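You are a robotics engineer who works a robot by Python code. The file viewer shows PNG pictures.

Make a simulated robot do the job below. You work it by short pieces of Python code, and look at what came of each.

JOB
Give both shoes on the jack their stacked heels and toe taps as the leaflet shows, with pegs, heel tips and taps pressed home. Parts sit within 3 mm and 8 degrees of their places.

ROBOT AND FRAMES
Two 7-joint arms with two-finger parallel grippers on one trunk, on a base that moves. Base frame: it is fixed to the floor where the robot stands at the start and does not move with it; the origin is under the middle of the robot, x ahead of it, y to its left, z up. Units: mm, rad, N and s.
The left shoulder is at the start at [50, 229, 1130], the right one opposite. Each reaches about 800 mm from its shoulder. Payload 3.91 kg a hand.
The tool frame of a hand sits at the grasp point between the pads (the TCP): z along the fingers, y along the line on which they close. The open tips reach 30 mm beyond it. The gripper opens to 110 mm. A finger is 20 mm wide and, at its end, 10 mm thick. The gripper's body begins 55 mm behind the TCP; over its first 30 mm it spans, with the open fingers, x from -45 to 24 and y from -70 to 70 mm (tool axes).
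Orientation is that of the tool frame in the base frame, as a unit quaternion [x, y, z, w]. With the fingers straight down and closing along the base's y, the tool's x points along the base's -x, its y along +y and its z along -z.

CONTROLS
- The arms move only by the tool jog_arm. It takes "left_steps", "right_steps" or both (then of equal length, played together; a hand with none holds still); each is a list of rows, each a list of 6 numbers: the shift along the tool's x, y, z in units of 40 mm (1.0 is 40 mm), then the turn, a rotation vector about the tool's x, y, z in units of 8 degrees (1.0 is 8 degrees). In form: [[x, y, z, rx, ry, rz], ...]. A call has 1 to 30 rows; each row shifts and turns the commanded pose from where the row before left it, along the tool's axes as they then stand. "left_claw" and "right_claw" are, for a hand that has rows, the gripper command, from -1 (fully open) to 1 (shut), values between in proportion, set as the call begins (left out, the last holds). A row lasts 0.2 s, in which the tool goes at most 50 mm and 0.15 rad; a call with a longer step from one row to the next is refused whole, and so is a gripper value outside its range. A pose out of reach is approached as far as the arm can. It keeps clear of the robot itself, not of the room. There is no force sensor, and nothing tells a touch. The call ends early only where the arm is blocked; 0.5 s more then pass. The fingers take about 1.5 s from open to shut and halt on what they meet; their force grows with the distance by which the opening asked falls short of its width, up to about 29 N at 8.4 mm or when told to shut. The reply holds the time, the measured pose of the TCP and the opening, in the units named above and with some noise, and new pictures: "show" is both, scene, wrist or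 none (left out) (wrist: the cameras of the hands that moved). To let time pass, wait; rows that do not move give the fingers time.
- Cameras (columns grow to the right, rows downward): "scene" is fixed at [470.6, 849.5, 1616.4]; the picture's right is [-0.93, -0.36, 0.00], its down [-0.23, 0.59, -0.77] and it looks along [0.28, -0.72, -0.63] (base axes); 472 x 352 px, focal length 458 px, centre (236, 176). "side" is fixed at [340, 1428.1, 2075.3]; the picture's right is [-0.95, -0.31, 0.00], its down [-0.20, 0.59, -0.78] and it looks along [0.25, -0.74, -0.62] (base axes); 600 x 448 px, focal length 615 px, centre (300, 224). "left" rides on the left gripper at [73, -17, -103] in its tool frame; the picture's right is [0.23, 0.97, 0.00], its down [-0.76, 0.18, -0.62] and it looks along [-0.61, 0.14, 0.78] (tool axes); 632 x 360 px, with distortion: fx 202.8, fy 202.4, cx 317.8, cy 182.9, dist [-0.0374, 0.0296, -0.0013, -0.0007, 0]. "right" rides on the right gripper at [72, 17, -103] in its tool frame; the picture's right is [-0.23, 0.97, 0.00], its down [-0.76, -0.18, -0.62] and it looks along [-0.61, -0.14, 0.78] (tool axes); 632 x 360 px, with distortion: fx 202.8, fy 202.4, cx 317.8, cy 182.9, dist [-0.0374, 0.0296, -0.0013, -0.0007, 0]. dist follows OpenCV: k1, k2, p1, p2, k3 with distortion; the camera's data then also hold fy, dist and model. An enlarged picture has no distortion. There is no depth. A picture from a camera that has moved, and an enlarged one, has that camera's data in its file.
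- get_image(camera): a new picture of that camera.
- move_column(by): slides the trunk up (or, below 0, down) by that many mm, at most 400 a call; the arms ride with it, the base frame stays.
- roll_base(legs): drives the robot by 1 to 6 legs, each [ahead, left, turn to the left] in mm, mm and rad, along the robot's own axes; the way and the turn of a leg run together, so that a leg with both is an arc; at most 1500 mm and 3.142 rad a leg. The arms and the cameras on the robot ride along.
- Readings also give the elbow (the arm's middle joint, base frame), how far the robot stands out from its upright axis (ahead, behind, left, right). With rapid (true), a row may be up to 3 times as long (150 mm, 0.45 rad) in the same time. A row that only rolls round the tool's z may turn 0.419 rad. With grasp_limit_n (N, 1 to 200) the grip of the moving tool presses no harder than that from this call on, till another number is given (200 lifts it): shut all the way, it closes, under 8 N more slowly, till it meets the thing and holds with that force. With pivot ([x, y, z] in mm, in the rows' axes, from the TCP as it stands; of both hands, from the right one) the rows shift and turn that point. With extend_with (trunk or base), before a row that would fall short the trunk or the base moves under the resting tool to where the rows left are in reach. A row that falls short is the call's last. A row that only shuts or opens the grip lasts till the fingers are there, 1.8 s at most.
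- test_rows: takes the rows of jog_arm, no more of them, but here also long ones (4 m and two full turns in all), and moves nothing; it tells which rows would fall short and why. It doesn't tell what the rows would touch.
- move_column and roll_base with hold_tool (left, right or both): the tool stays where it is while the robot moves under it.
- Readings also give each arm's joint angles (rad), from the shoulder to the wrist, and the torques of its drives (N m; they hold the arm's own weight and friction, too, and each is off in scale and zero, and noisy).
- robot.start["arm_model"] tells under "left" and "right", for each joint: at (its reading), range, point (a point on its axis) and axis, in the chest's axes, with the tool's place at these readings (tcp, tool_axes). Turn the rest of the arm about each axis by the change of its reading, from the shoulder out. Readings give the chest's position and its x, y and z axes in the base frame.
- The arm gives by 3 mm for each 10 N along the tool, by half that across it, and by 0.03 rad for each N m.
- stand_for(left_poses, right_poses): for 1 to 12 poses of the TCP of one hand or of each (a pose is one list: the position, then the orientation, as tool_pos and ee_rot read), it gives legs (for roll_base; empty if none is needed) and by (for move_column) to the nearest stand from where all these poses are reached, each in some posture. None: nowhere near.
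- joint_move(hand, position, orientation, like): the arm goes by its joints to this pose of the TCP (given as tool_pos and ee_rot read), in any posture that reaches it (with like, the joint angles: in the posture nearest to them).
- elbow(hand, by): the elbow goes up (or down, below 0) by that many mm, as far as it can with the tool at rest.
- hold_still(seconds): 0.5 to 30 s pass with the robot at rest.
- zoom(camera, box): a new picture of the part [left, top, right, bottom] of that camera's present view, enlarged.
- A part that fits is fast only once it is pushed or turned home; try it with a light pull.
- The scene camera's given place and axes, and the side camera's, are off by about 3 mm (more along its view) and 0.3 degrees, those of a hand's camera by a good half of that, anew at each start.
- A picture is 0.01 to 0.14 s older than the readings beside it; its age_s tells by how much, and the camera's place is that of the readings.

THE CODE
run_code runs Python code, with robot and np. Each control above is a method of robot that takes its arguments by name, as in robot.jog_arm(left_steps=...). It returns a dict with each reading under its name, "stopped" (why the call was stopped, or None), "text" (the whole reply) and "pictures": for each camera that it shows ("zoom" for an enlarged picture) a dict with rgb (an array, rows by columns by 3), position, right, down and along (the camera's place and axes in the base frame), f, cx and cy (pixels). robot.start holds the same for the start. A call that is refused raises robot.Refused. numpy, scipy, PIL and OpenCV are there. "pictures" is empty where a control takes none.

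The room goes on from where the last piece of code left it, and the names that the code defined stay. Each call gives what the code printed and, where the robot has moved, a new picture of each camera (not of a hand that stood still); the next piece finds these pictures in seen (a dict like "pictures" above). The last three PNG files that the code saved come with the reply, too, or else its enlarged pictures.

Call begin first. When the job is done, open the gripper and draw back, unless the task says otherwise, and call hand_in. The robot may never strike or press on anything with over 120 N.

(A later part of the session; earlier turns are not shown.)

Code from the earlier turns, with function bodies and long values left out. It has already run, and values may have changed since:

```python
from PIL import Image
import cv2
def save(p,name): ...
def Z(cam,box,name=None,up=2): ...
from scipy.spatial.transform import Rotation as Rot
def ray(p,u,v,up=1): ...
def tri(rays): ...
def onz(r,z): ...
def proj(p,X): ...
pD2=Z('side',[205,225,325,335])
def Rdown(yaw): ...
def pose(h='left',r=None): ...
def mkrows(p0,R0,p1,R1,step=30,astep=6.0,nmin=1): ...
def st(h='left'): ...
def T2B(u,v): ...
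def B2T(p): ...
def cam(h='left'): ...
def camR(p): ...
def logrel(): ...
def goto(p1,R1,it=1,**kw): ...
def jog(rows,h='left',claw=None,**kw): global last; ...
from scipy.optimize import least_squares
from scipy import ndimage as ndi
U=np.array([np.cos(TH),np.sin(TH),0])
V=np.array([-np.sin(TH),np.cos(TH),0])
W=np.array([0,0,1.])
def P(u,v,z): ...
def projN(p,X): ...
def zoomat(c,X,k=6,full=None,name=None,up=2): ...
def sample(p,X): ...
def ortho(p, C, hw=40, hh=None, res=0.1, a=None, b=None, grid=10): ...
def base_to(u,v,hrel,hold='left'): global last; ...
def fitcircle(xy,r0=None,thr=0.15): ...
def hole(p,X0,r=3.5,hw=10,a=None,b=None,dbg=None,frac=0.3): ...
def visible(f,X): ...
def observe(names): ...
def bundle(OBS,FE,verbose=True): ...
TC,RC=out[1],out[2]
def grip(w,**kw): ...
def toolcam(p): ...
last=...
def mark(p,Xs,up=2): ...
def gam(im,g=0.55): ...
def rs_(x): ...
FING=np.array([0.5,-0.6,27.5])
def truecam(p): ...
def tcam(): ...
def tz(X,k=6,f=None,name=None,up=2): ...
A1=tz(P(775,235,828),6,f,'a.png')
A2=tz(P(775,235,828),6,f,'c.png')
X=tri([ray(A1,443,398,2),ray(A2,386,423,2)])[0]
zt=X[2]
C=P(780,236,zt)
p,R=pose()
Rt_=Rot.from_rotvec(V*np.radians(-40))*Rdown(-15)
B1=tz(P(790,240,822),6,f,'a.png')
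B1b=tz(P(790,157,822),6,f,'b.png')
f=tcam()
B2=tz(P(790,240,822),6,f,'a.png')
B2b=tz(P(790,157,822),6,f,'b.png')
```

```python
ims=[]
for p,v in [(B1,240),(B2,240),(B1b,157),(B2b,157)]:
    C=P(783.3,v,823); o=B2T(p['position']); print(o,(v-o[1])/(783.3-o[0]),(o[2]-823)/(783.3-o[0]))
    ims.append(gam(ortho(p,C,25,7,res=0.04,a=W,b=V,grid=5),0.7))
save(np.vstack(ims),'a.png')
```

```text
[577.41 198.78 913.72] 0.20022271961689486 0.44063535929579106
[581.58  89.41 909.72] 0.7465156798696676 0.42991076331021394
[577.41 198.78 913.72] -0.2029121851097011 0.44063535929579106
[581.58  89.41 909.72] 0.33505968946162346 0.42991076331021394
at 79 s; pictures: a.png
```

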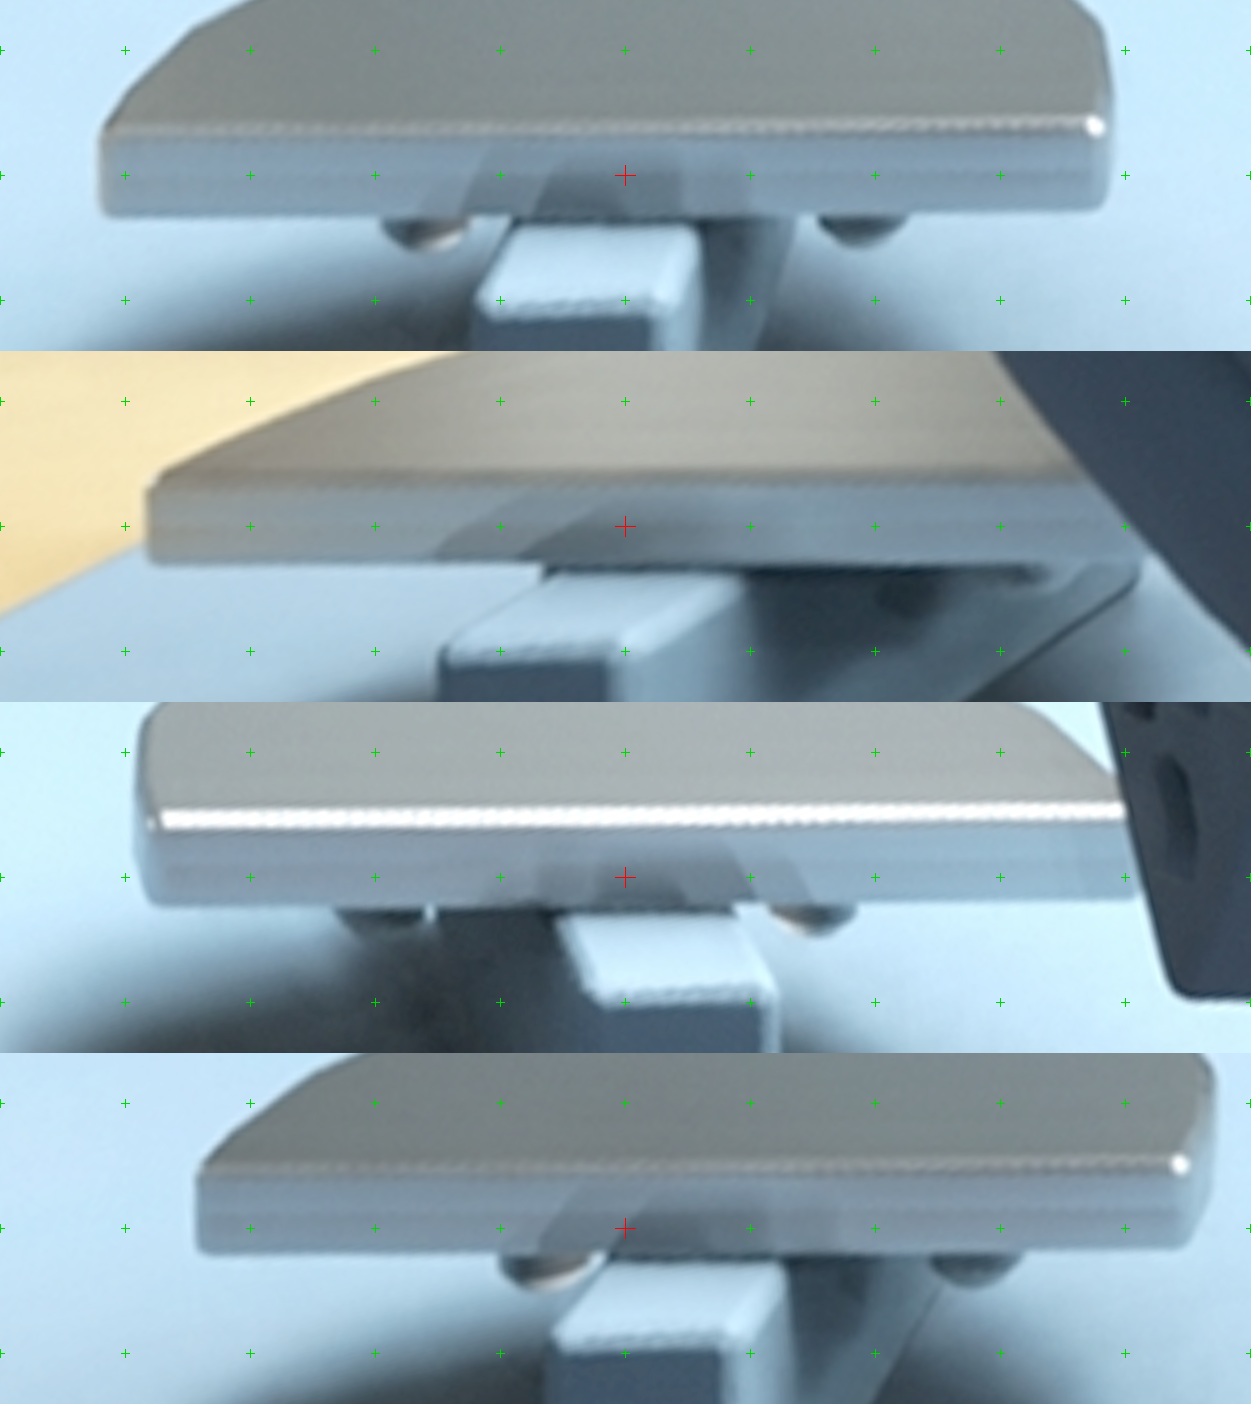

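```python
goto(P(700,105,930),Rt_)
YAW=-16.3
goto(P(720,200,1010),Rdown(YAW))
goto(P(810,395,1010),Rdown(YAW)); goto(P(820,395,980),Rdown(YAW)); st()
f=tcam(); p=tz(P(830,395,921.3),4,f); save(ortho(p,P(830,395,921.3),45,res=0.1),'a.png')
goto(P(820,530,980),Rdown(YAW)); st()
f=tcam(); p2=tz(P(830,530,921.3),4,f); save(ortho(p2,P(830,530,921.3),45,res=0.1),'b.png')
```

```text
err [ 0.38  0.65 -1.2 ] [ 0.22 -0.01  0.28]
err [-1.03 -2.04 -0.8 ] [-0.19  0.26 -0.14]
err [-0.03 -0.2   2.2 ] [-0.26 -0.19  0.2 ]
err [-0.39 -0.21 -1.3 ] [ 0.47  0.05 -0.25]
left [893.9 169.1 978.7] [0.144, 0.99, 0.004, -0.001] w 109.9 q [1.41, 0.77, -1.52, 1.187, 1.484, -1.477, 0.569] elb [682.9, 380.9, 1199.4] chest [242.8, 112.1, 1237.7]
err [-2.03  2.79 -0.1 ] [-0.13 -0.1  -0.03]
left [927.2 302.5 979.9] [0.142, 0.99, -0.001, 0.001] w 109.9 q [1.433, 0.974, -1.546, 1.073, 1.546, -1.452, 0.258] elb [659.0, 438.0, 1204.7] chest [243.9, 111.2, 1230.1]
at 87 s; pictures: scene, left, side, a.png, b.png
```

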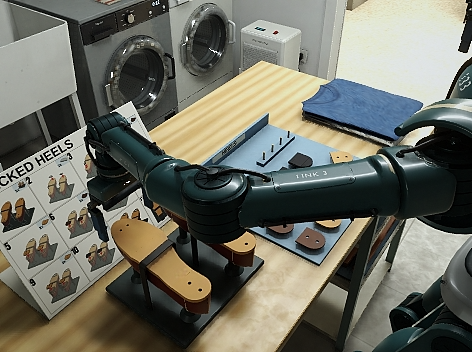

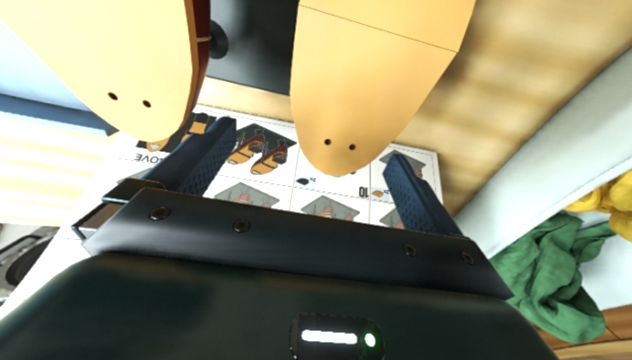

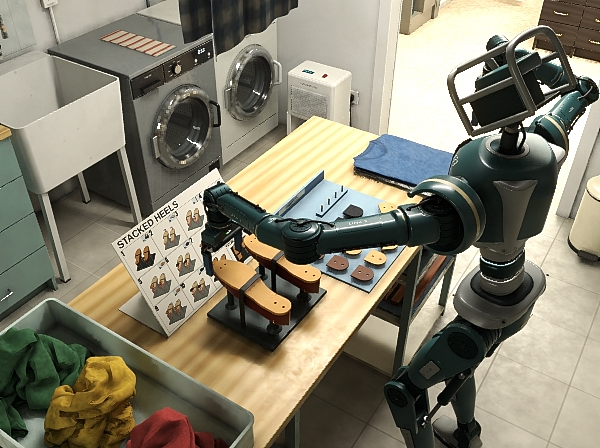

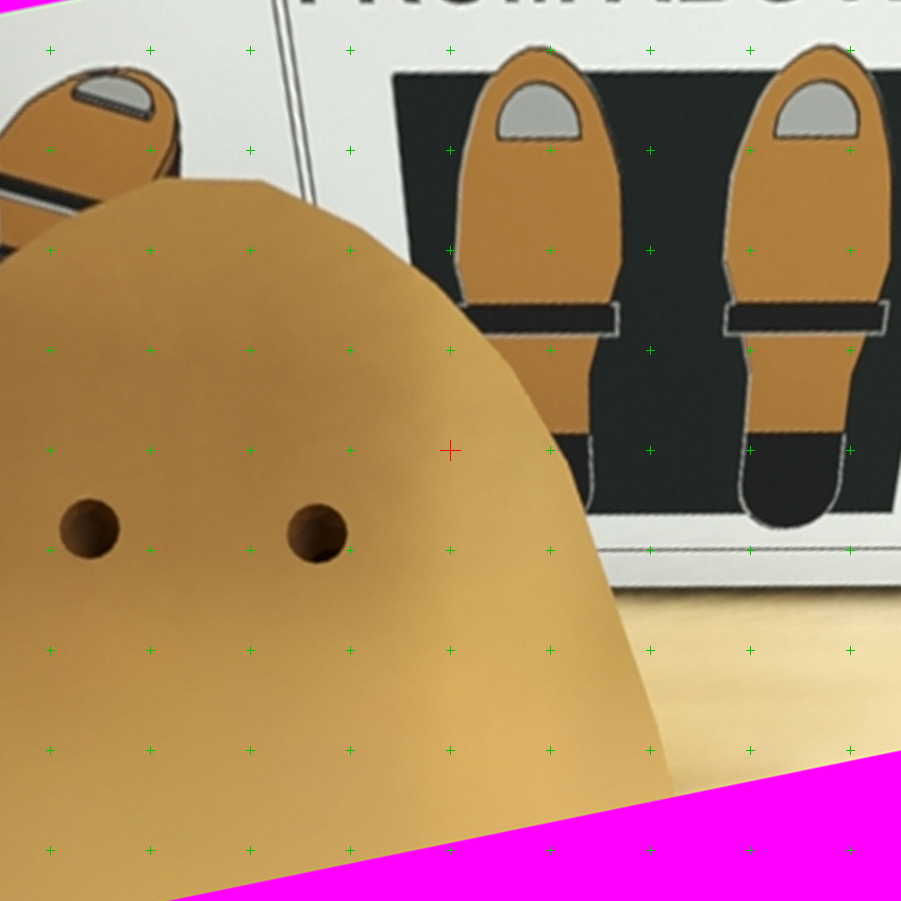

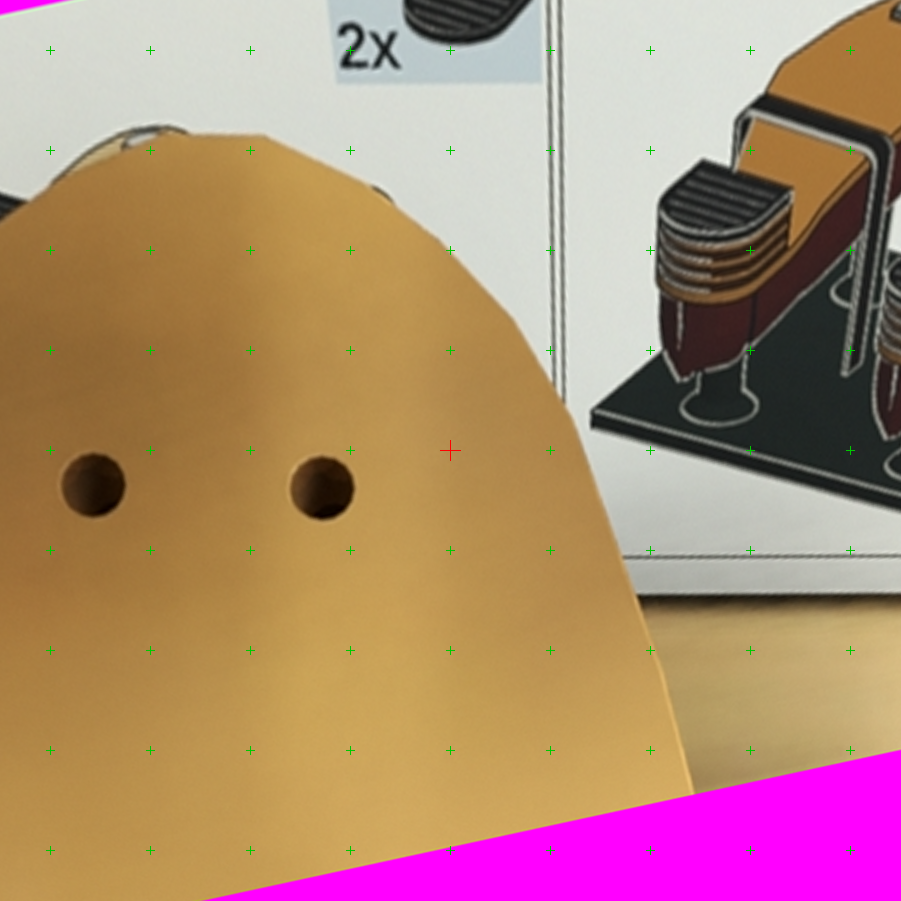

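```python
p_a,p_b=p,p2
hs=[hole(p_b,P(826.5,565.7,921.3),3.1),hole(p_b,P(826.2,542.8,921.3),3.1)]
goto(P(820,530,1015),Rdown(YAW))
f=tcam(); p3=tz(P(815,545,953),5,f)
def hray(p,h): d=h['X']-p['position']; return p['position'],d/np.linalg.norm(d)
for h in hs:
    X=onz(hray(p_b,h),953); h3=hole(p3,X,2.5); print(B2T(X),h['r'],B2T(h3['X']),h3['r'],B2T(tri([hray(p_b,h),hray(p3,h3)])[0]))
print(np.linalg.norm(hs[0]['X']-hs[1]['X']),p_b['position'])
goto(P(740,330,1040),Rdown(YAW))
pn=Z('side',[205,225,325,335])
save(np.hstack([pD2['rgb'],pn['rgb']]),'a.png'); save(cv2.absdiff(pD2['rgb'],pn['rgb']),'b.png')
```

```text
err [ 2.77 -1.51  0.9 ] [-0.15 -0.21 -0.03]
[810.86 556.24 953.  ] 3.1572473577305544 [810.42 558.25 953.  ] 2.5063798652178453 [810.97 557.46 952.25]
[810.63 537.82 953.  ] 3.1493933598995154 [810.2  539.97 953.  ] 2.505206581571111 [809.61 538.61 954.92]
22.885232462063716 [ 854.63  306.45 1083.96]
err [-0.5   0.77 -1.7 ] [ 0.11 -0.02  0.2 ]
at 89 s; pictures: scene, left, side, a.png, b.png
```

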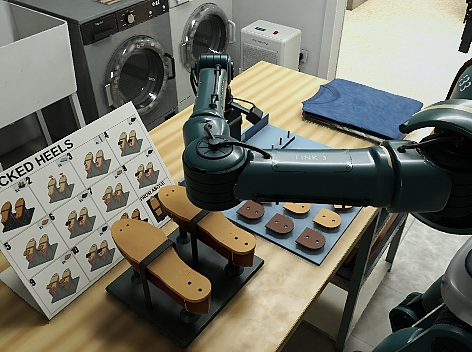

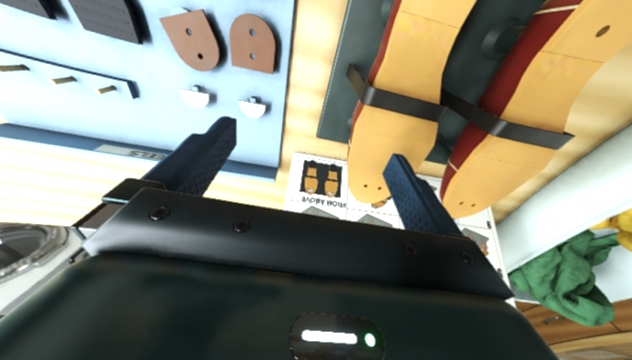

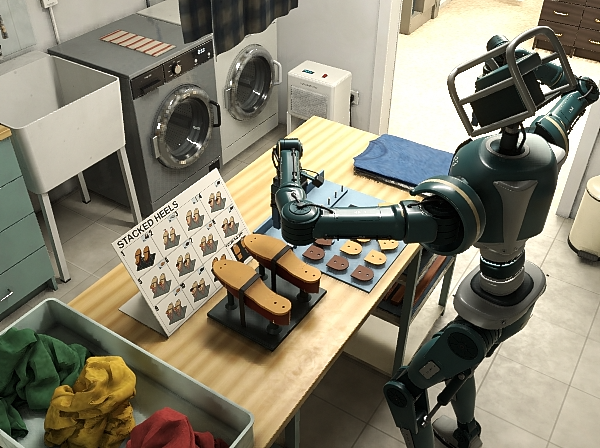

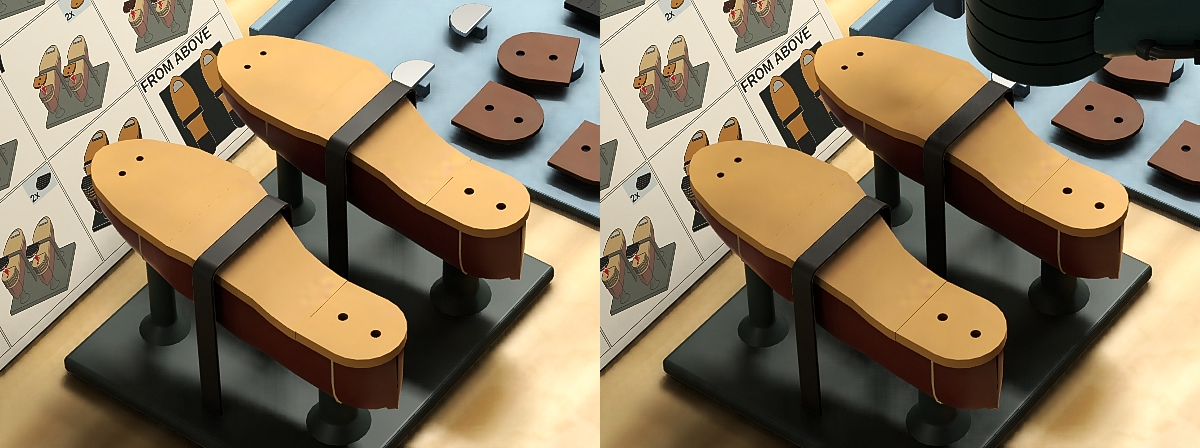

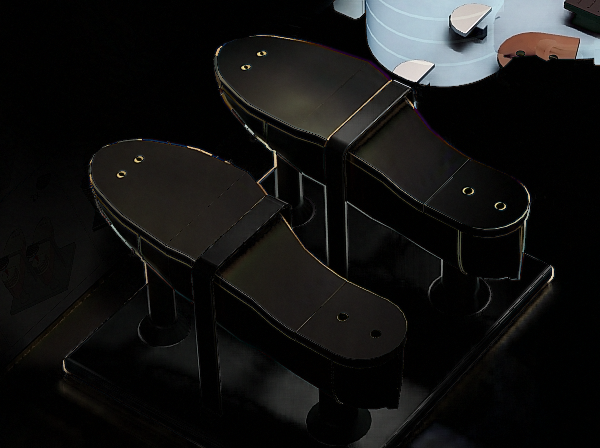

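```python
FE2={'Rb':P(602,411,921.3),'Rf':P(628,411,921.3),'Lb':P(605,555,921.3),'Lf':P(631,554.5,921.3),
     'Rt1':P(807,395,955),'Rt2':P(807,413,955),'Lt1':P(810,539,955),'Lt2':P(810,557,955)}
RAD={n:(2.5 if 't' in n else 3.35) for n in FE2}
def visible(f,X):
    u,v=projN(f,X); 
    return (8<u<624 and 8<v<183+(u-150)*0.14)
def observe(FE,RAD,OB):
    f=cam(); o={'tool':pose(),'cam':(f['position'],camR(f)),'f':{}}; ft=truecam(f)
    for n in FE:
        if not visible(ft,FE[n]): continue
        h=hole(tz(FE[n],6,ft),FE[n],RAD[n],hw=8)
        if h and h['inl']>0.7: o['f'][n]=h
    OB.append(o); print(len(OB)-1,B2T(o['tool'][0]),' | '.join('%s %s r%.2f'%(n,B2T(h['X'])[:2],h['r']) for n,h in o['f'].items()))
def go(u,v,z,yaw=None,**kw):
    p,R=pose(); R1=Rdown(YAW if yaw is None else yaw)
    return jog(mkrows(p,R,P(u,v,z),R1),**kw)
OB2=[]
go(740,400,1040); grip(70)
for (u,v,z) in [(780,410,1010),(830,410,1020),(830,480,1030),(780,490,1020),(790,560,1010),(840,555,1030),(640,490,1120),(620,560,1020),(580,480,1010),(620,410,1010)]:
    if z>1100: go(720,490,1120)
    if not go(u,v,z): break
    observe(FE2,RAD,OB2)
```

```text
0 [ 779.62  410.88 1008.6 ] Rt2 [807.08 405.96] r2.34 | Lt1 [808.75 539.72] r2.44 | Lt2 [809.04 557.7 ] r2.44
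1 [ 831.05  409.44 1019.4 ] Lt1 [809.98 539.15] r2.47 | Lt2 [810.21 557.17] r2.47
2 [ 828.77  479.75 1032.2 ] Rt2 [808.47 405.48] r2.36 | Lt1 [809.94 539.81] r2.48 | Lt2 [810.17 557.87] r2.47
3 [ 779.41  489.71 1018.6 ] 
4 [ 791.34  559.17 1012.9 ] Rt2 [806.85 405.58] r2.33 | Lt1 [808.72 538.87] r2.47 | Lt2 [808.97 556.78] r2.46
5 [ 839.32  554.73 1029.9 ] Lt1 [809.94 539.62] r2.49 | Lt2 [810.16 557.71] r2.49
6 [ 642.05  489.25 1116.8 ] Rb [603.35 412.37] r3.34 | Rf [629.3  412.05] r3.35 | Lb [605.34 556.2 ] r3.34 | Lf [631.25 555.82] r3.33 | Lt1 [808.56 539.24] r2.39 | Lt2 [808.87 557.21] r2.39
7 [ 618.33  560.02 1019.2 ] Rb [602.59 411.91] r3.39 | Rf [628.55 411.55] r3.38 | Lb [604.55 555.63] r3.35 | Lf [630.48 555.28] r3.35
8 [ 579.85  479.52 1014.1 ] Rb [604.08 410.47] r3.38
9 [ 618.89  411.09 1007.6 ] Rb [603.1  411.91] r3.37 | Rf [629.13 411.58] r3.37 | Lb [604.74 556.23] r3.35 | Lf [630.74 555.91] r3.36
at 103 s; pictures: scene, left, side, 309_zoom.png, 310_zoom.png, 311_zoom.png
```

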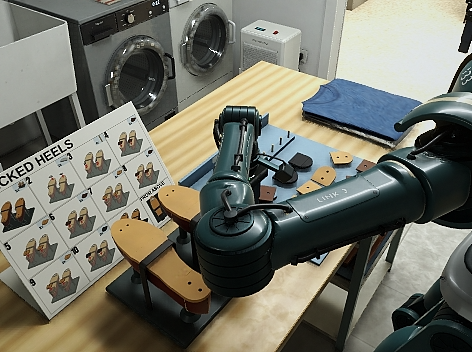

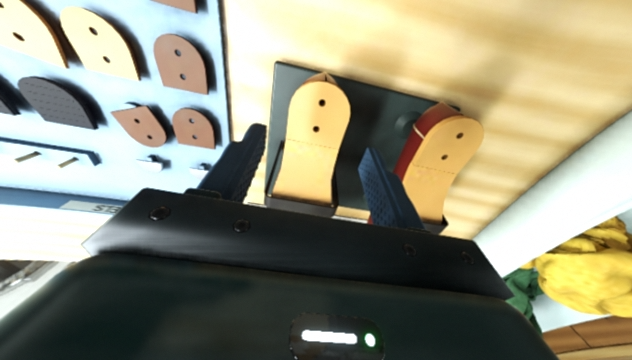

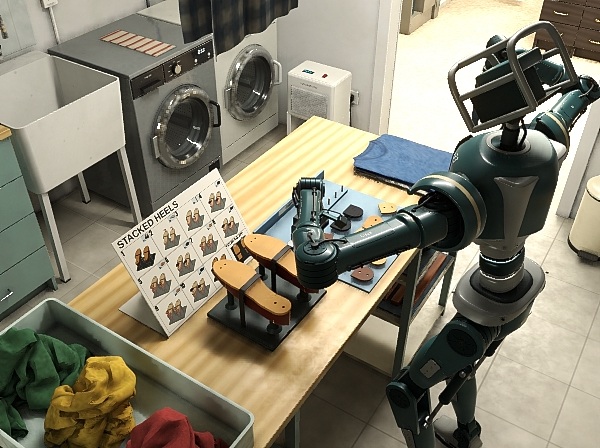

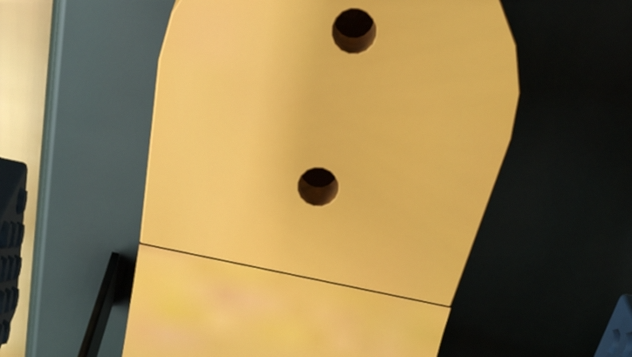

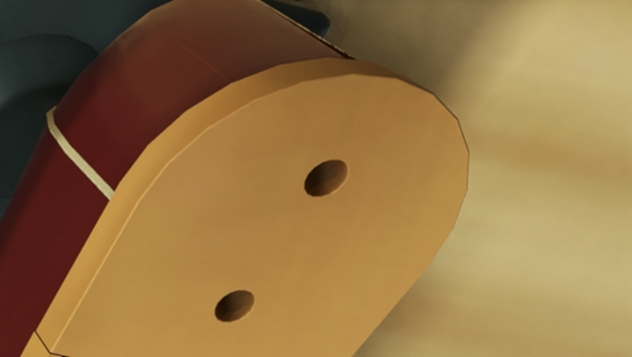

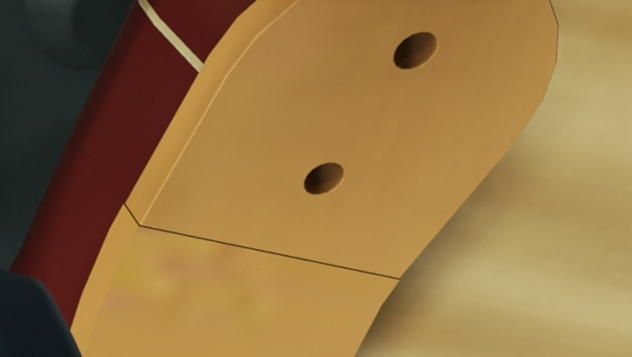

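```python
YAW=-15.8
A=Rot.from_euler('z',YAW,degrees=True).apply([1,0,0]); B=Rot.from_euler('z',YAW,degrees=True).apply([0,1,0])
HR=P(616.1,411.9,921.3); HL=P(617.9,555.85,921.3); TR=P(807.7,414.6,955); TL=P(809.5,548.4,955)
LM={'Rb':HR-13*A,'Rf':HR+13*A,'Lb':HL-13*A,'Lf':HL+13*A,'Rt1':TR-9*B,'Rt2':TR+9*B,'Lt1':TL-9*B,'Lt2':TL+9*B}
def tool_est(f=None):
    f=f or tcam(); p1,R1=f['tool']; p2,R2=pose()
    d=(R2*R1.inv()).as_rotvec()
    return 0.55*p1+0.45*p2, Rot.from_rotvec(0.3*d)*R1
def fitpose(obs,f,sig=0.0001):
    # obs: list of (world point, normalized image coords)
    p0,R0=tool_est(f)
    def res(x):
        R=Rot.from_rotvec(x[3:])*R0; c=p0+x[:3]+R.apply(TC); Rc=R*RC
        e=[]
        for X,n in obs:
            v=Rc.inv().apply(X-c); e+=list((v[:2]/v[2]-n)/sig)
        return np.r_[e,x[:3]/0.6,x[3:]/0.0007]
    s=least_squares(res,np.zeros(6),x_scale=[1,1,1,.003,.003,.003])
    return p0+s.x[:3],Rot.from_rotvec(s.x[3:])*R0,s.x,np.sqrt(np.mean(s.fun[:-6]**2))*sig*1217 if obs else 0
def locate(names,f=None,sig=0.00025):
    f=f or tcam(); obs=[]
    for n in names:
        if not visible(f,LM[n]): continue
        h=hole(tz(LM[n],6,f),LM[n],RAD[n],hw=7)
        if h and h['inl']>0.7: obs.append((LM[n],h['n']))
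    p,R,x,e=fitpose(obs,f,sig); return p,R,x,e,len(obs)
def shift(d,n=1,rot=None,**kw):
    p,R=pose(); R1=R if rot is None else Rot.from_rotvec(rot)*R
    return jog(mkrows(p,R,p+np.array(d,float),R1,nmin=n),**kw)
go(610,412,975)
pp=None
for d in [(0,0,0),(1,0,0),(1,0,0),(-1,0,0),(0,1,0),(0,.5,0),(0,-.5,0),(0,-.5,0),(.3,0,0),(.3,0,0),(.3,0,0),(0,0,-10),(0,0,20),(0,0,-20),(0,0,0),(0,0,1),(0,0,-1),(0,0,10)]:
    shift(P(*d)); p,R,x,e,n=locate(['Rb','Rf'])
    if pp is not None: print(d,'moved',B2T(p-pp),'rot err',np.degrees((R*Rdown(YAW).inv()).as_rotvec()),'corr',x[:3],'%.2f'%e,n,last['t'],last['chest position'][2])
    pp=p
```

```text
(1, 0, 0) moved [0.85 0.72 0.21] rot err [-0.17 -0.06 -0.08] corr [-0.83  0.32  0.25] 0.11 2 105.0 1240.0
(1, 0, 0) moved [ 0.69 -0.6  -0.07] rot err [-0.1  -0.03 -0.06] corr [-0.02  0.71  0.38] 0.12 2 105.5 1240.0
(-1, 0, 0) moved [-0.68 -0.09  0.26] rot err [-0.18 -0.05 -0.12] corr [-0.3   0.49  0.55] 0.13 2 106.0 1240.0
(0, 1, 0) moved [-0.81  0.76 -0.38] rot err [-0.18 -0.09 -0.1 ] corr [-0.98  0.52  0.1 ] 0.11 2 106.5 1240.0
(0, 0.5, 0) moved [0.02 0.5  0.18] rot err [-0.14 -0.03 -0.08] corr [-0.24  1.27  0.31] 0.11 2 106.9 1240.0
(0, -0.5, 0) moved [0.3  0.24 0.14] rot err [-0.14 -0.04 -0.07] corr [0.   1.38 0.39] 0.08 2 107.2 1240.0
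(0, -0.5, 0) moved [-0.01  0.03  0.02] rot err [-0.14 -0.04 -0.08] corr [-0.    1.35  0.4 ] 0.09 2 107.5 1240.0
(0.3, 0, 0) moved [ 0.49 -0.57 -0.25] rot err [-0.05 -0.03 -0.12] corr [-0.66  0.82  0.57] 0.16 2 108.0 1240.0
(0.3, 0, 0) moved [ 0.23 -0.23  0.22] rot err [-0.05 -0.04 -0.11] corr [-0.61  0.53  0.69] 0.17 2 108.3 1240.0
(0.3, 0, 0) moved [-0.   -0.08 -0.01] rot err [-0.06 -0.04 -0.12] corr [-0.63  0.57  0.68] 0.17 2 108.6 1240.0
(0, 0, -10) moved [ 0.11  0.12 -9.94] rot err [-0.18  0.01 -0.11] corr [-0.57  1.08  0.7 ] 0.17 2 109.2 1240.0
(0, 0, 20) moved [-0.38 -0.31 19.75] rot err [-0.07 -0.07 -0.15] corr [-0.48  0.9   0.95] 0.22 2 109.8 1240.0
(0, 0, -20) moved [  0.78  -0.17 -19.08] rot err [-0.07 -0.05 -0.04] corr [0.33 0.16 0.43] 0.07 2 110.4 1232.3
(0, 0, 0) moved [-0.53  0.04 -0.11] rot err [-0.08 -0.05 -0.06] corr [-0.07  0.3   0.57] 0.10 2 110.6 1232.5
(0, 0, 1) moved [0.55 0.26 0.62] rot err [-0.14  0.   -0.1 ] corr [-0.18  0.5   0.22] 0.08 2 111.1 1232.5
(0, 0, -1) moved [-0.29 -0.3  -0.7 ] rot err [-0.12 -0.11 -0.15] corr [-0.67  0.54  0.65] 0.17 2 111.6 1232.5
(0, 0, 10) moved [-0.24 -0.17  9.52] rot err [-0.1  -0.06 -0.17] corr [-0.04  0.63  0.16] 0.04 2 112.2 1232.5
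at 112 s; pictures: scene, left, side, 381_zoom.png, 384_zoom.png, 385_zoom.png
```

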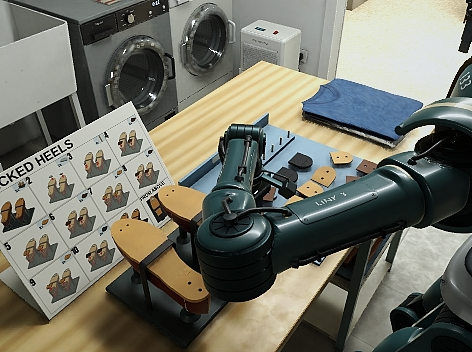

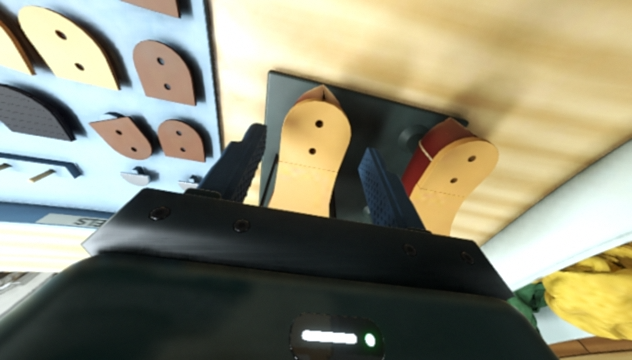

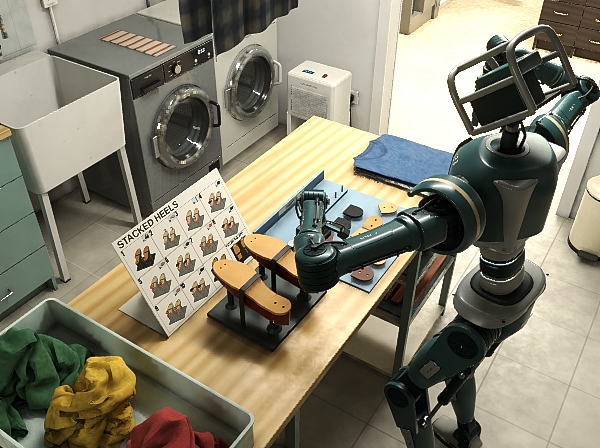

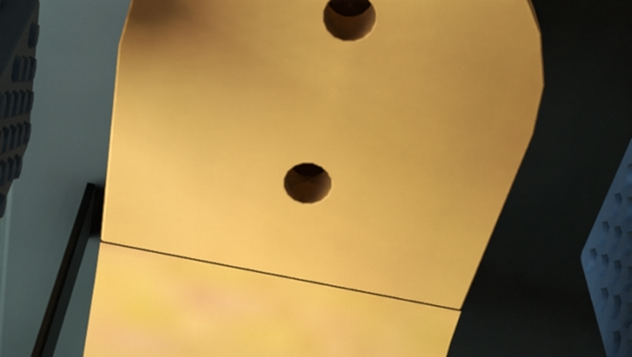

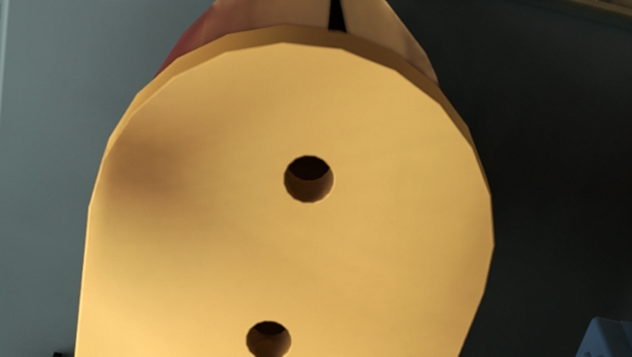

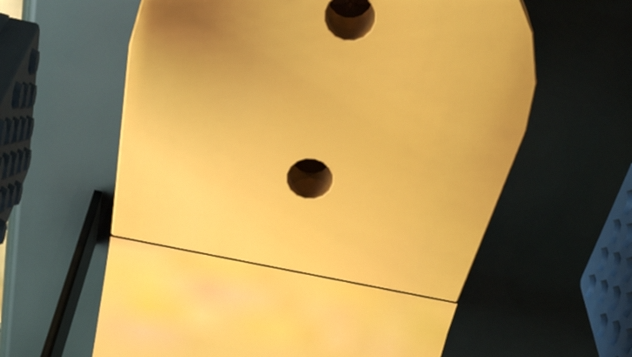

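```python
def frame(yaw):
    c,s=np.cos(np.radians(yaw)),np.sin(np.radians(yaw)); return np.array([c,s,0]),np.array([-s,c,0])
# tap outline, origin between the pins, x toward the round edge
TAP=np.array([(-9.1,-20)]+[(-5.3+20*np.cos(t),20*np.sin(t)) for t in np.radians(np.arange(-72,73,18))]+[(-9.1,20)])
def polysamples(poly,ds=1.0,trim=0.8):
    S=[]
    for i in range(len(poly)):
        a,b=poly[i],poly[(i+1)%len(poly)]; L=np.linalg.norm(b-a); t=(b-a)/L
        for s in np.arange(trim,L-trim+1e-6,ds): S.append(np.r_[a+s*t,t[1],-t[0],i])
    return np.array(S)
def polyfit(ps,poly,C,Rp,thick,keep=None,free=(0,1,5),wins=(2.5,1.0,0.5),dbg=None,inset=0.0):
    # C: top-face origin, Rp: part axes (z up out of the top face); silhouette fit
    if isinstance(ps,dict): ps=[ps]
    S=polysamples(poly); 
    if keep is not None: S=S[keep(S)]
    C=np.array(C,float)
    for win in wins:
        data=[]
        for p in ps:
            Nw=Rp.apply(np.c_[S[:,2:4],np.zeros(len(S))]); X=C+Rp.apply(np.c_[S[:,:2],np.zeros(len(S))])
            face=np.einsum('ij,ij->i',Nw,p['position']-X)>0
            L=np.c_[S[:,:2],np.where(face,-thick+inset,-inset)]; X=C+Rp.apply(L)
            t=np.arange(-win-0.3,win+0.3,0.04); Q=X[:,None]+t[None,:,None]*Nw[:,None]
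            uv=projN(p,Q); ok=((uv[...,0]>2)&(uv[...,0]<p['rgb'].shape[1]-2)&(uv[...,1]>2)&(uv[...,1]<p['rgb'].shape[0]-2)).all(1)
            pr=sample(p,Q); g=np.linalg.norm(ndi.gaussian_filter1d(np.sqrt(np.clip(pr,0,None)),2.5,axis=1,order=1),axis=-1)
            k=np.argmax(g[:,7:-7],1)+7; E=Q[np.arange(len(S)),k]; ok&=g[np.arange(len(S)),k]>0.05
            data.append((p,L[ok],S[ok],E[ok]))
        def mk(x):
            y=np.zeros(6); y[list(free)]=x; return C+Rp.apply(y[:3]),Rp*Rot.from_rotvec(y[3:]/30)
        def res(x):
            C2,R2=mk(x); e=[]
            for p,L,S_,E in data:
                o=R2.inv().apply(p['position']-C2); d=R2.inv().apply(E-p['position'])
                Y=o+d*((L[:,2]-o[2])/d[:,2])[:,None]; e.append(((Y[:,:2]-L[:,:2])*S_[:,2:4]).sum(1))
            return np.concatenate(e)
        s=least_squares(res,np.zeros(len(free)),loss='cauchy',f_scale=max(0.1,win/6)); C,Rp=mk(s.x)
    if dbg:
        ims=[]
        for p,L,S_,E in data:
            im=np.array(Image.fromarray(gam(p['rgb'],0.8)).resize((p['rgb'].shape[1]*2,p['rgb'].shape[0]*2),Image.LANCZOS))
            for X in C+Rp.apply(L): cv2.circle(im,tuple(int(round(a)) for a in projN(p,X)*2-0.5),2,(255,0,0),-1)
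            for X in E: cv2.circle(im,tuple(int(round(a)) for a in projN(p,X)*2-0.5),1,(0,255,0),-1)
            ims.append(im)
        save(np.vstack(ims),dbg)
    return C,Rp,np.median(np.abs(s.fun)),(np.abs(s.fun)<0.25).mean()
def Rz(yaw): return Rot.from_euler('z',yaw,degrees=True)
def yawof(R): x=R.apply([1,0,0]); return np.degrees(np.arctan2(x[1],x[0]))
for ps in ([A1],[A2],[A1,A2]):
    C,Rp,e,inl=polyfit(ps,TAP,P(792.4,240,826.7),Rz(-15),4,free=(0,1,2,5),inset=0.3,dbg='a.png'); print(B2T(C),yawof(Rp),e,inl)
go(610,412,1010); go(740,240,1010); grip(56); go(788,240,900); go(788,240,872); st()
f=tcam(); p=tz(P(792.4,240,826.7),6,f)
for fr in [(0,1,5),(0,1,2,5)]:
    C,Rp,e,inl=polyfit(p,TAP,P(792.4,240,826.7),Rz(-15),4,free=fr,inset=0.3,dbg='b.png'); print(B2T(C),yawof(Rp),e,inl)
```

```text
[792.33 240.4  826.54] -14.206732248611152 0.03083483199833914 0.8350515463917526
[792.98 242.08 823.98] -14.278729730513641 0.0448896534289902 0.684931506849315
[792.13 240.38 826.79] -14.246983634772821 0.0538647098889015 0.7309941520467836
left [824.3  26.9 872.3] [0.139, 0.99, -0.001, 0.0] w 56.1 q [1.286, 0.431, -1.637, 1.101, 1.417, -1.29, 0.862] elb [685.7, 279.3, 1146.6] chest [243.1, 112.1, 1231.0]
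[792.64 240.53 826.7 ] -14.044367458169281 0.023665683263218044 0.7731958762886598
[792.7  240.54 826.59] -14.047818327916877 0.0332451064552064 0.7835051546391752
at 118 s; pictures: scene, left, side, a.png, b.png
```

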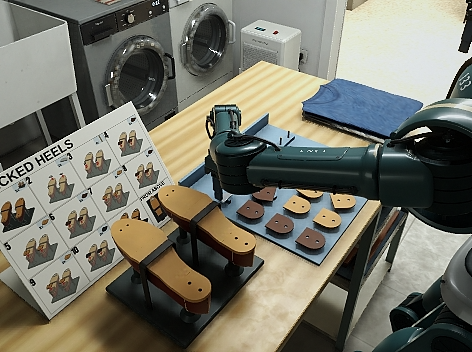

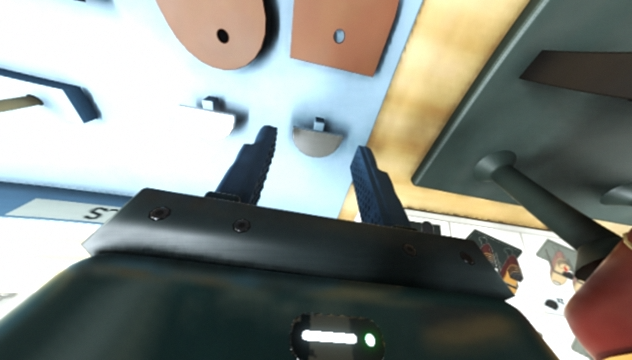

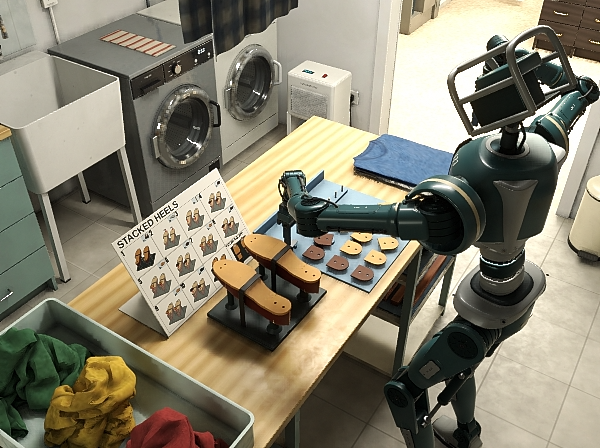

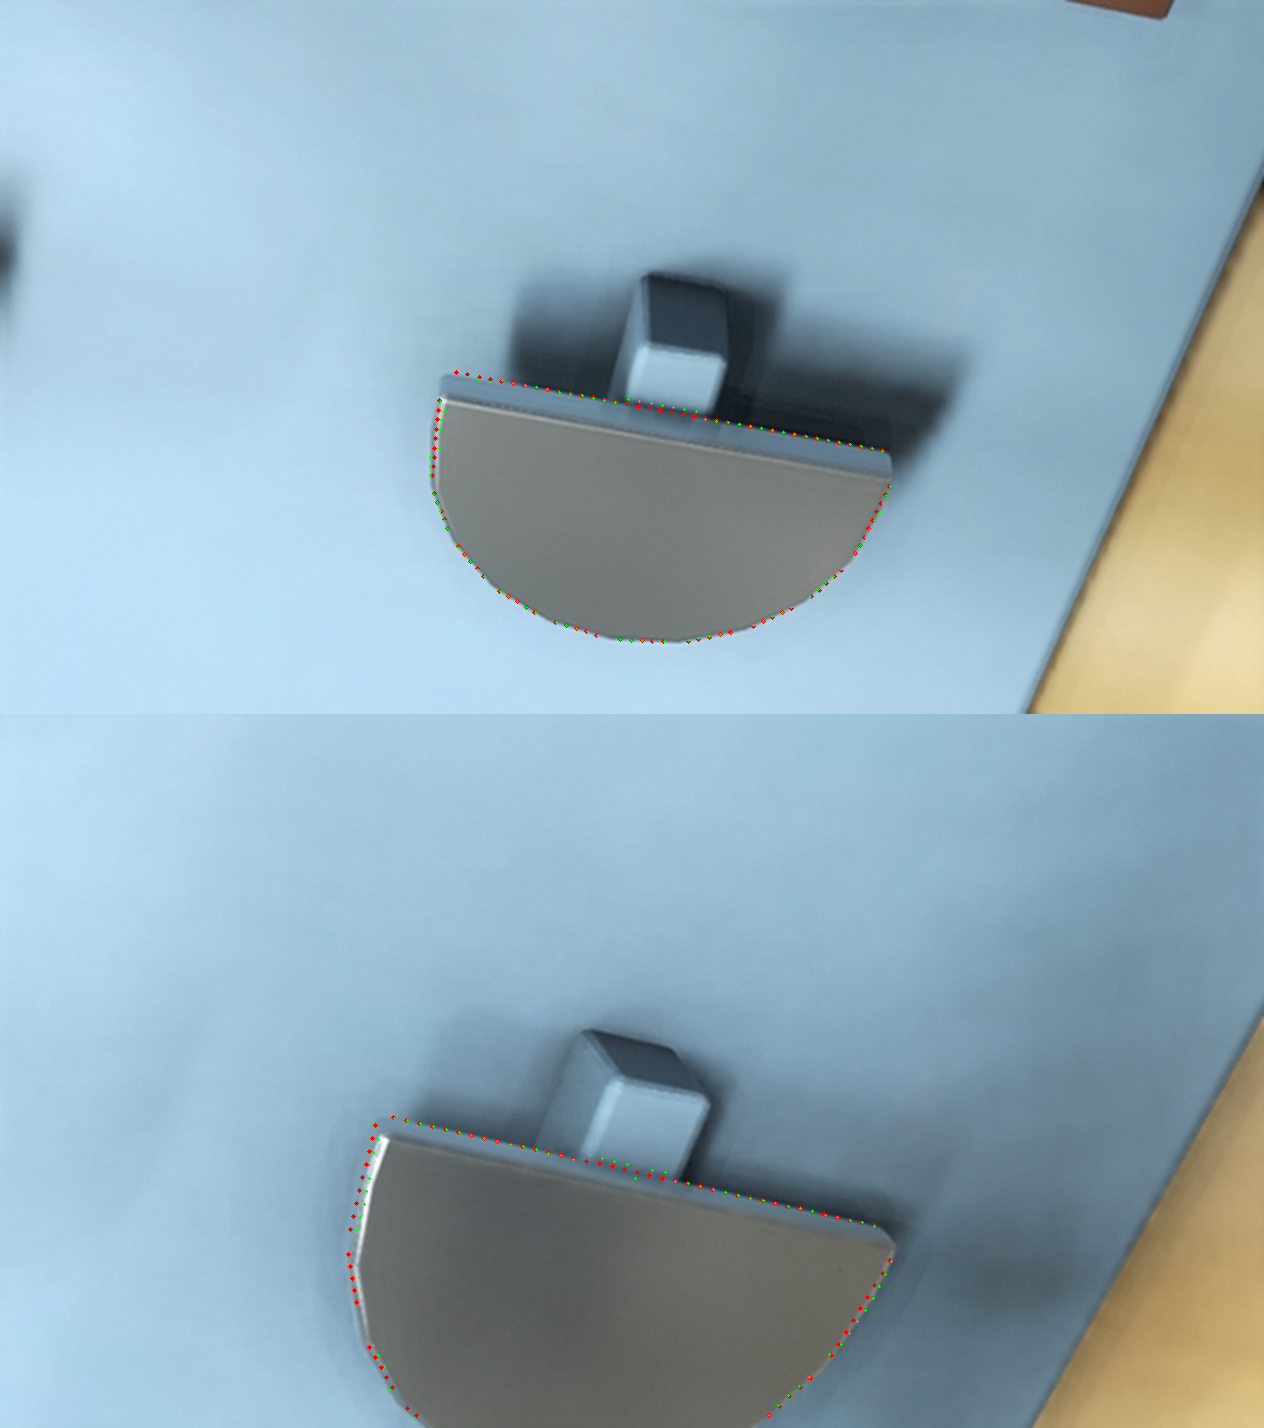

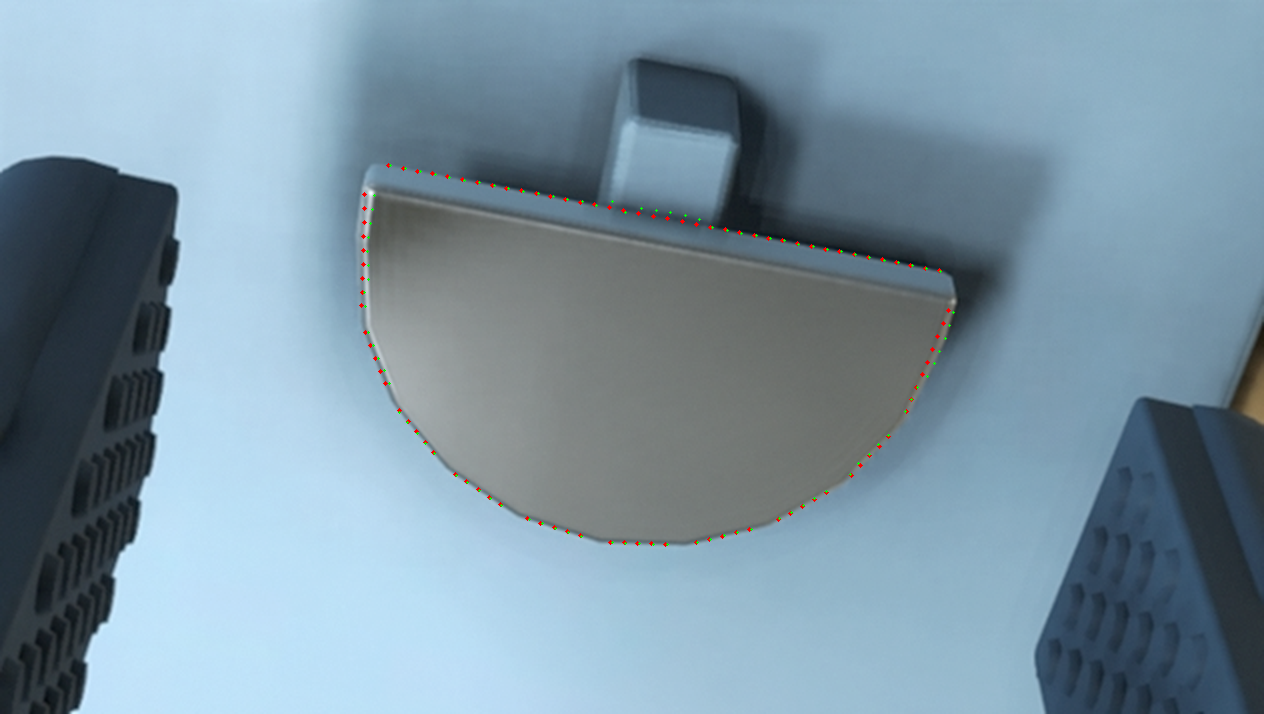

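```python
def rel(p0,R0,p1,R1,step=30,nmin=1,**kw):
    return jog(mkrows(np.array(p0,float),R0,np.array(p1,float),R1,step=step,nmin=nmin),**kw)
FLIP=Rot.from_quat([0,1,0,0])
def grasp_pose(C,Rp,gx,gz,gy=0):
    R=Rp*FLIP; tip=C+Rp.apply([gx,gy,gz]); return tip-R.apply(FING),R
def see_tap(C,Rp,dbg=None,free=(0,1,5)):
    f=tcam(); p=tz(C,6,f)
    C,Rp,e,inl=polyfit(p,TAP,C,Rp,4,free=free,inset=0.3,dbg=dbg); return C,Rp,f,inl
def pick_tap(C,Rp):
    for h in [10,3,0,0]:
        C,Rp,f,inl=see_tap(C,Rp,'a.png')
        pg,Rg=grasp_pose(C,Rp,-4,-6.0+h); d=pg-f['tool'][0]
        print(B2T(C),'%.2f %.2f'%(yawof(Rp),inl),'move',B2T(d))
        if h==0 and np.abs(d).max()<0.5: break
        rel(*f['tool'],pg,Rg,step=10)
    return C,Rp
C,Rp=pick_tap(P(792.6,240.5,826.7),Rz(-14.1))
C,Rp,f,inl=see_tap(C,Rp,'a.png'); print('in tool',f['tool'][1].inv().apply(C-f['tool'][0]))
```

```text
[792.64 240.53 826.7 ] -14.04 0.77 move [  0.55   0.91 -14.8 ]
[792.12 239.98 826.7 ] -14.20 0.80 move [-0.3  -0.34 -7.14]
[791.36 239.59 826.7 ] -14.28 0.85 move [ 0.51  0.02 -1.61]
[792.6  239.38 826.7 ] -14.18 0.86 move [ 0.13 -0.3  -1.52]
in tool [-3.46  0.67 22.13]
at 120 s; pictures: scene, left, side, a.png
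```

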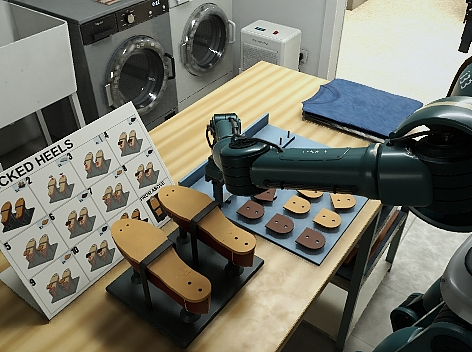

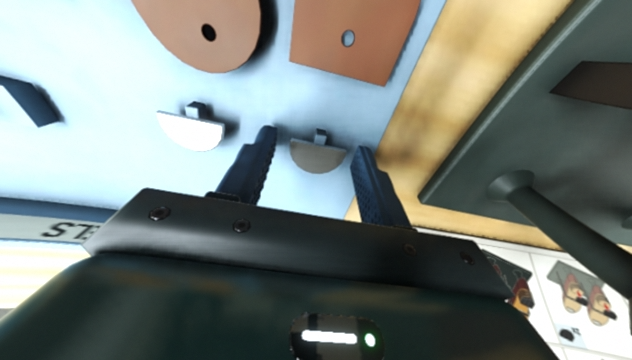

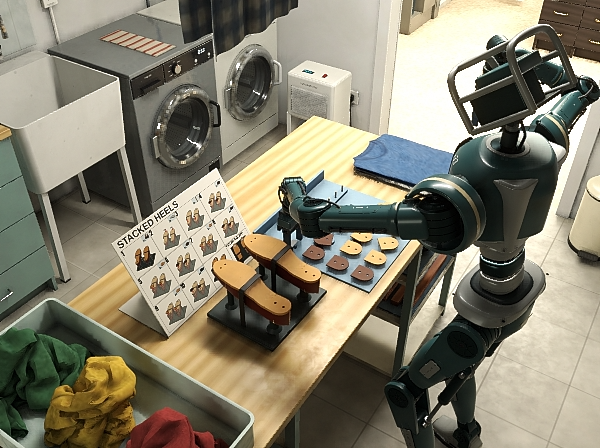

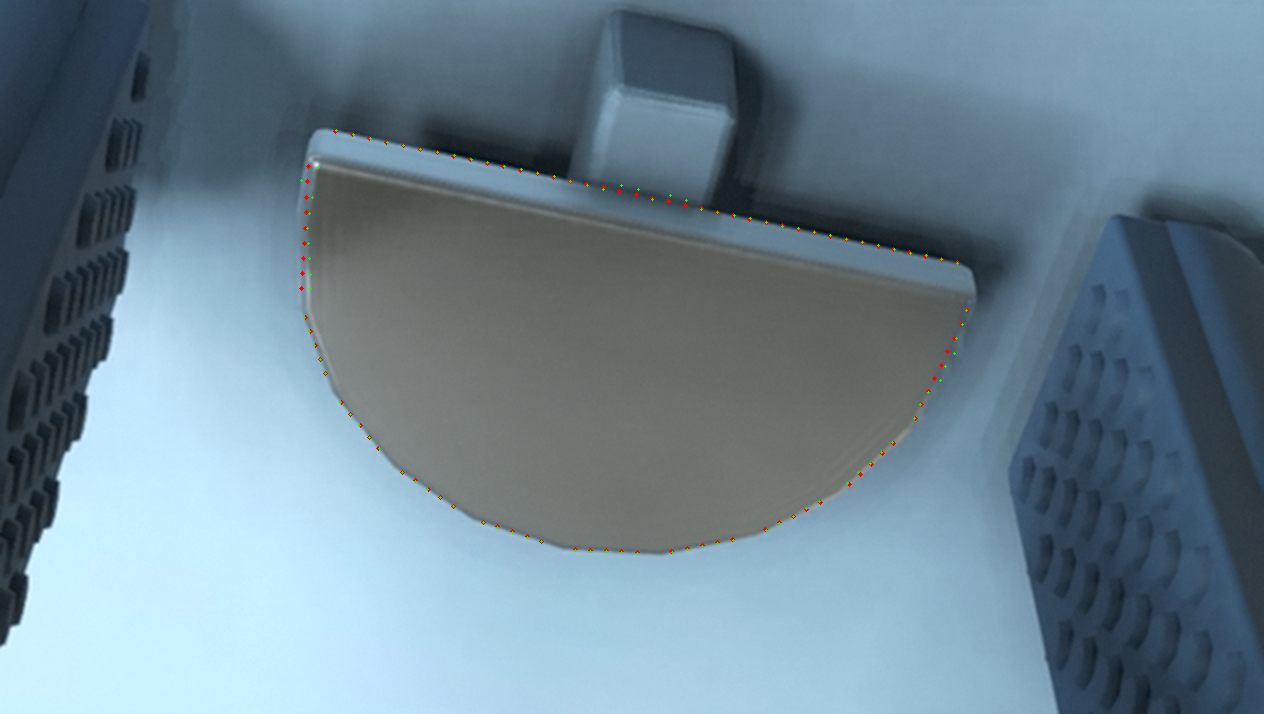

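```python
def intool(C,Rp,f): return f['tool'][1].inv().apply(C-f['tool'][0]), f['tool'][1].inv()*Rp
for i in range(4):
    C,Rp,f,inl=see_tap(C,Rp); pg,Rg=grasp_pose(C,Rp,-4,-6.0); d=pg-f['tool'][0]; print(B2T(d))
    if abs(B2T(d)[1])<0.5 and np.abs(d).max()<0.9: break
    shift(d*0.7)
print(grip(45)); print(grip(0,grasp_limit_n=25)); last=robot.hold_still(seconds=0.5); print(last['left_grip_width'])
C,Rp,f,inl=see_tap(C,Rp,'a.png'); Ct,Rt=intool(C,Rp,f); print(Ct,np.degrees((Rt*FLIP).as_rotvec()),inl)
shift([0,0,12],n=3); shift([0,0,30])
def inhand(poly,thick,Ct,Rt,keep=None,free=(0,1,5),dbg=None,k=6,inset=0.0,wins=(2.5,1.0,0.5)):
    f=toolcam(cam()); p=toolcam(zoomat('left',Ct,k,f))
    Ct,Rt,e,inl=polyfit(p,poly,Ct,Rt,thick,keep=keep,free=free,inset=inset,dbg=dbg,wins=wins)
    print('in hand',Ct,np.degrees((Rt*FLIP).as_rotvec()),'%.2f'%inl,'w',last['left_grip_width']); return Ct,Rt
ktap=lambda S:(S[:,4]!=0)&(S[:,4]!=9)
inhand(TAP,4,Ct,Rt,ktap,(0,1,2,5),inset=0.3)
Ct,Rt=inhand(TAP,4,Ct,Rt,ktap,(0,1,5),'b.png',inset=0.3)
```

```text
[-0.16  1.4  -0.64]
[ 0.36 -0.95  0.24]
[ 0.6  -1.21  0.34]
[ 1.16  0.64 -1.8 ]
45.0
38.9
38.9
[-3.51 -0.64 21.1 ] [ 0.35 -0.12  0.09] 0.8762886597938144
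in hand [-5.28 -0.63 23.28] [ 0.35 -0.13  3.65] 0.66 w 38.9
in hand [-3.56 -0.55 21.1 ] [ 0.35 -0.12  0.25] 1.00 w 38.9
at 125 s; pictures: scene, left, side, a.png, b.png
```

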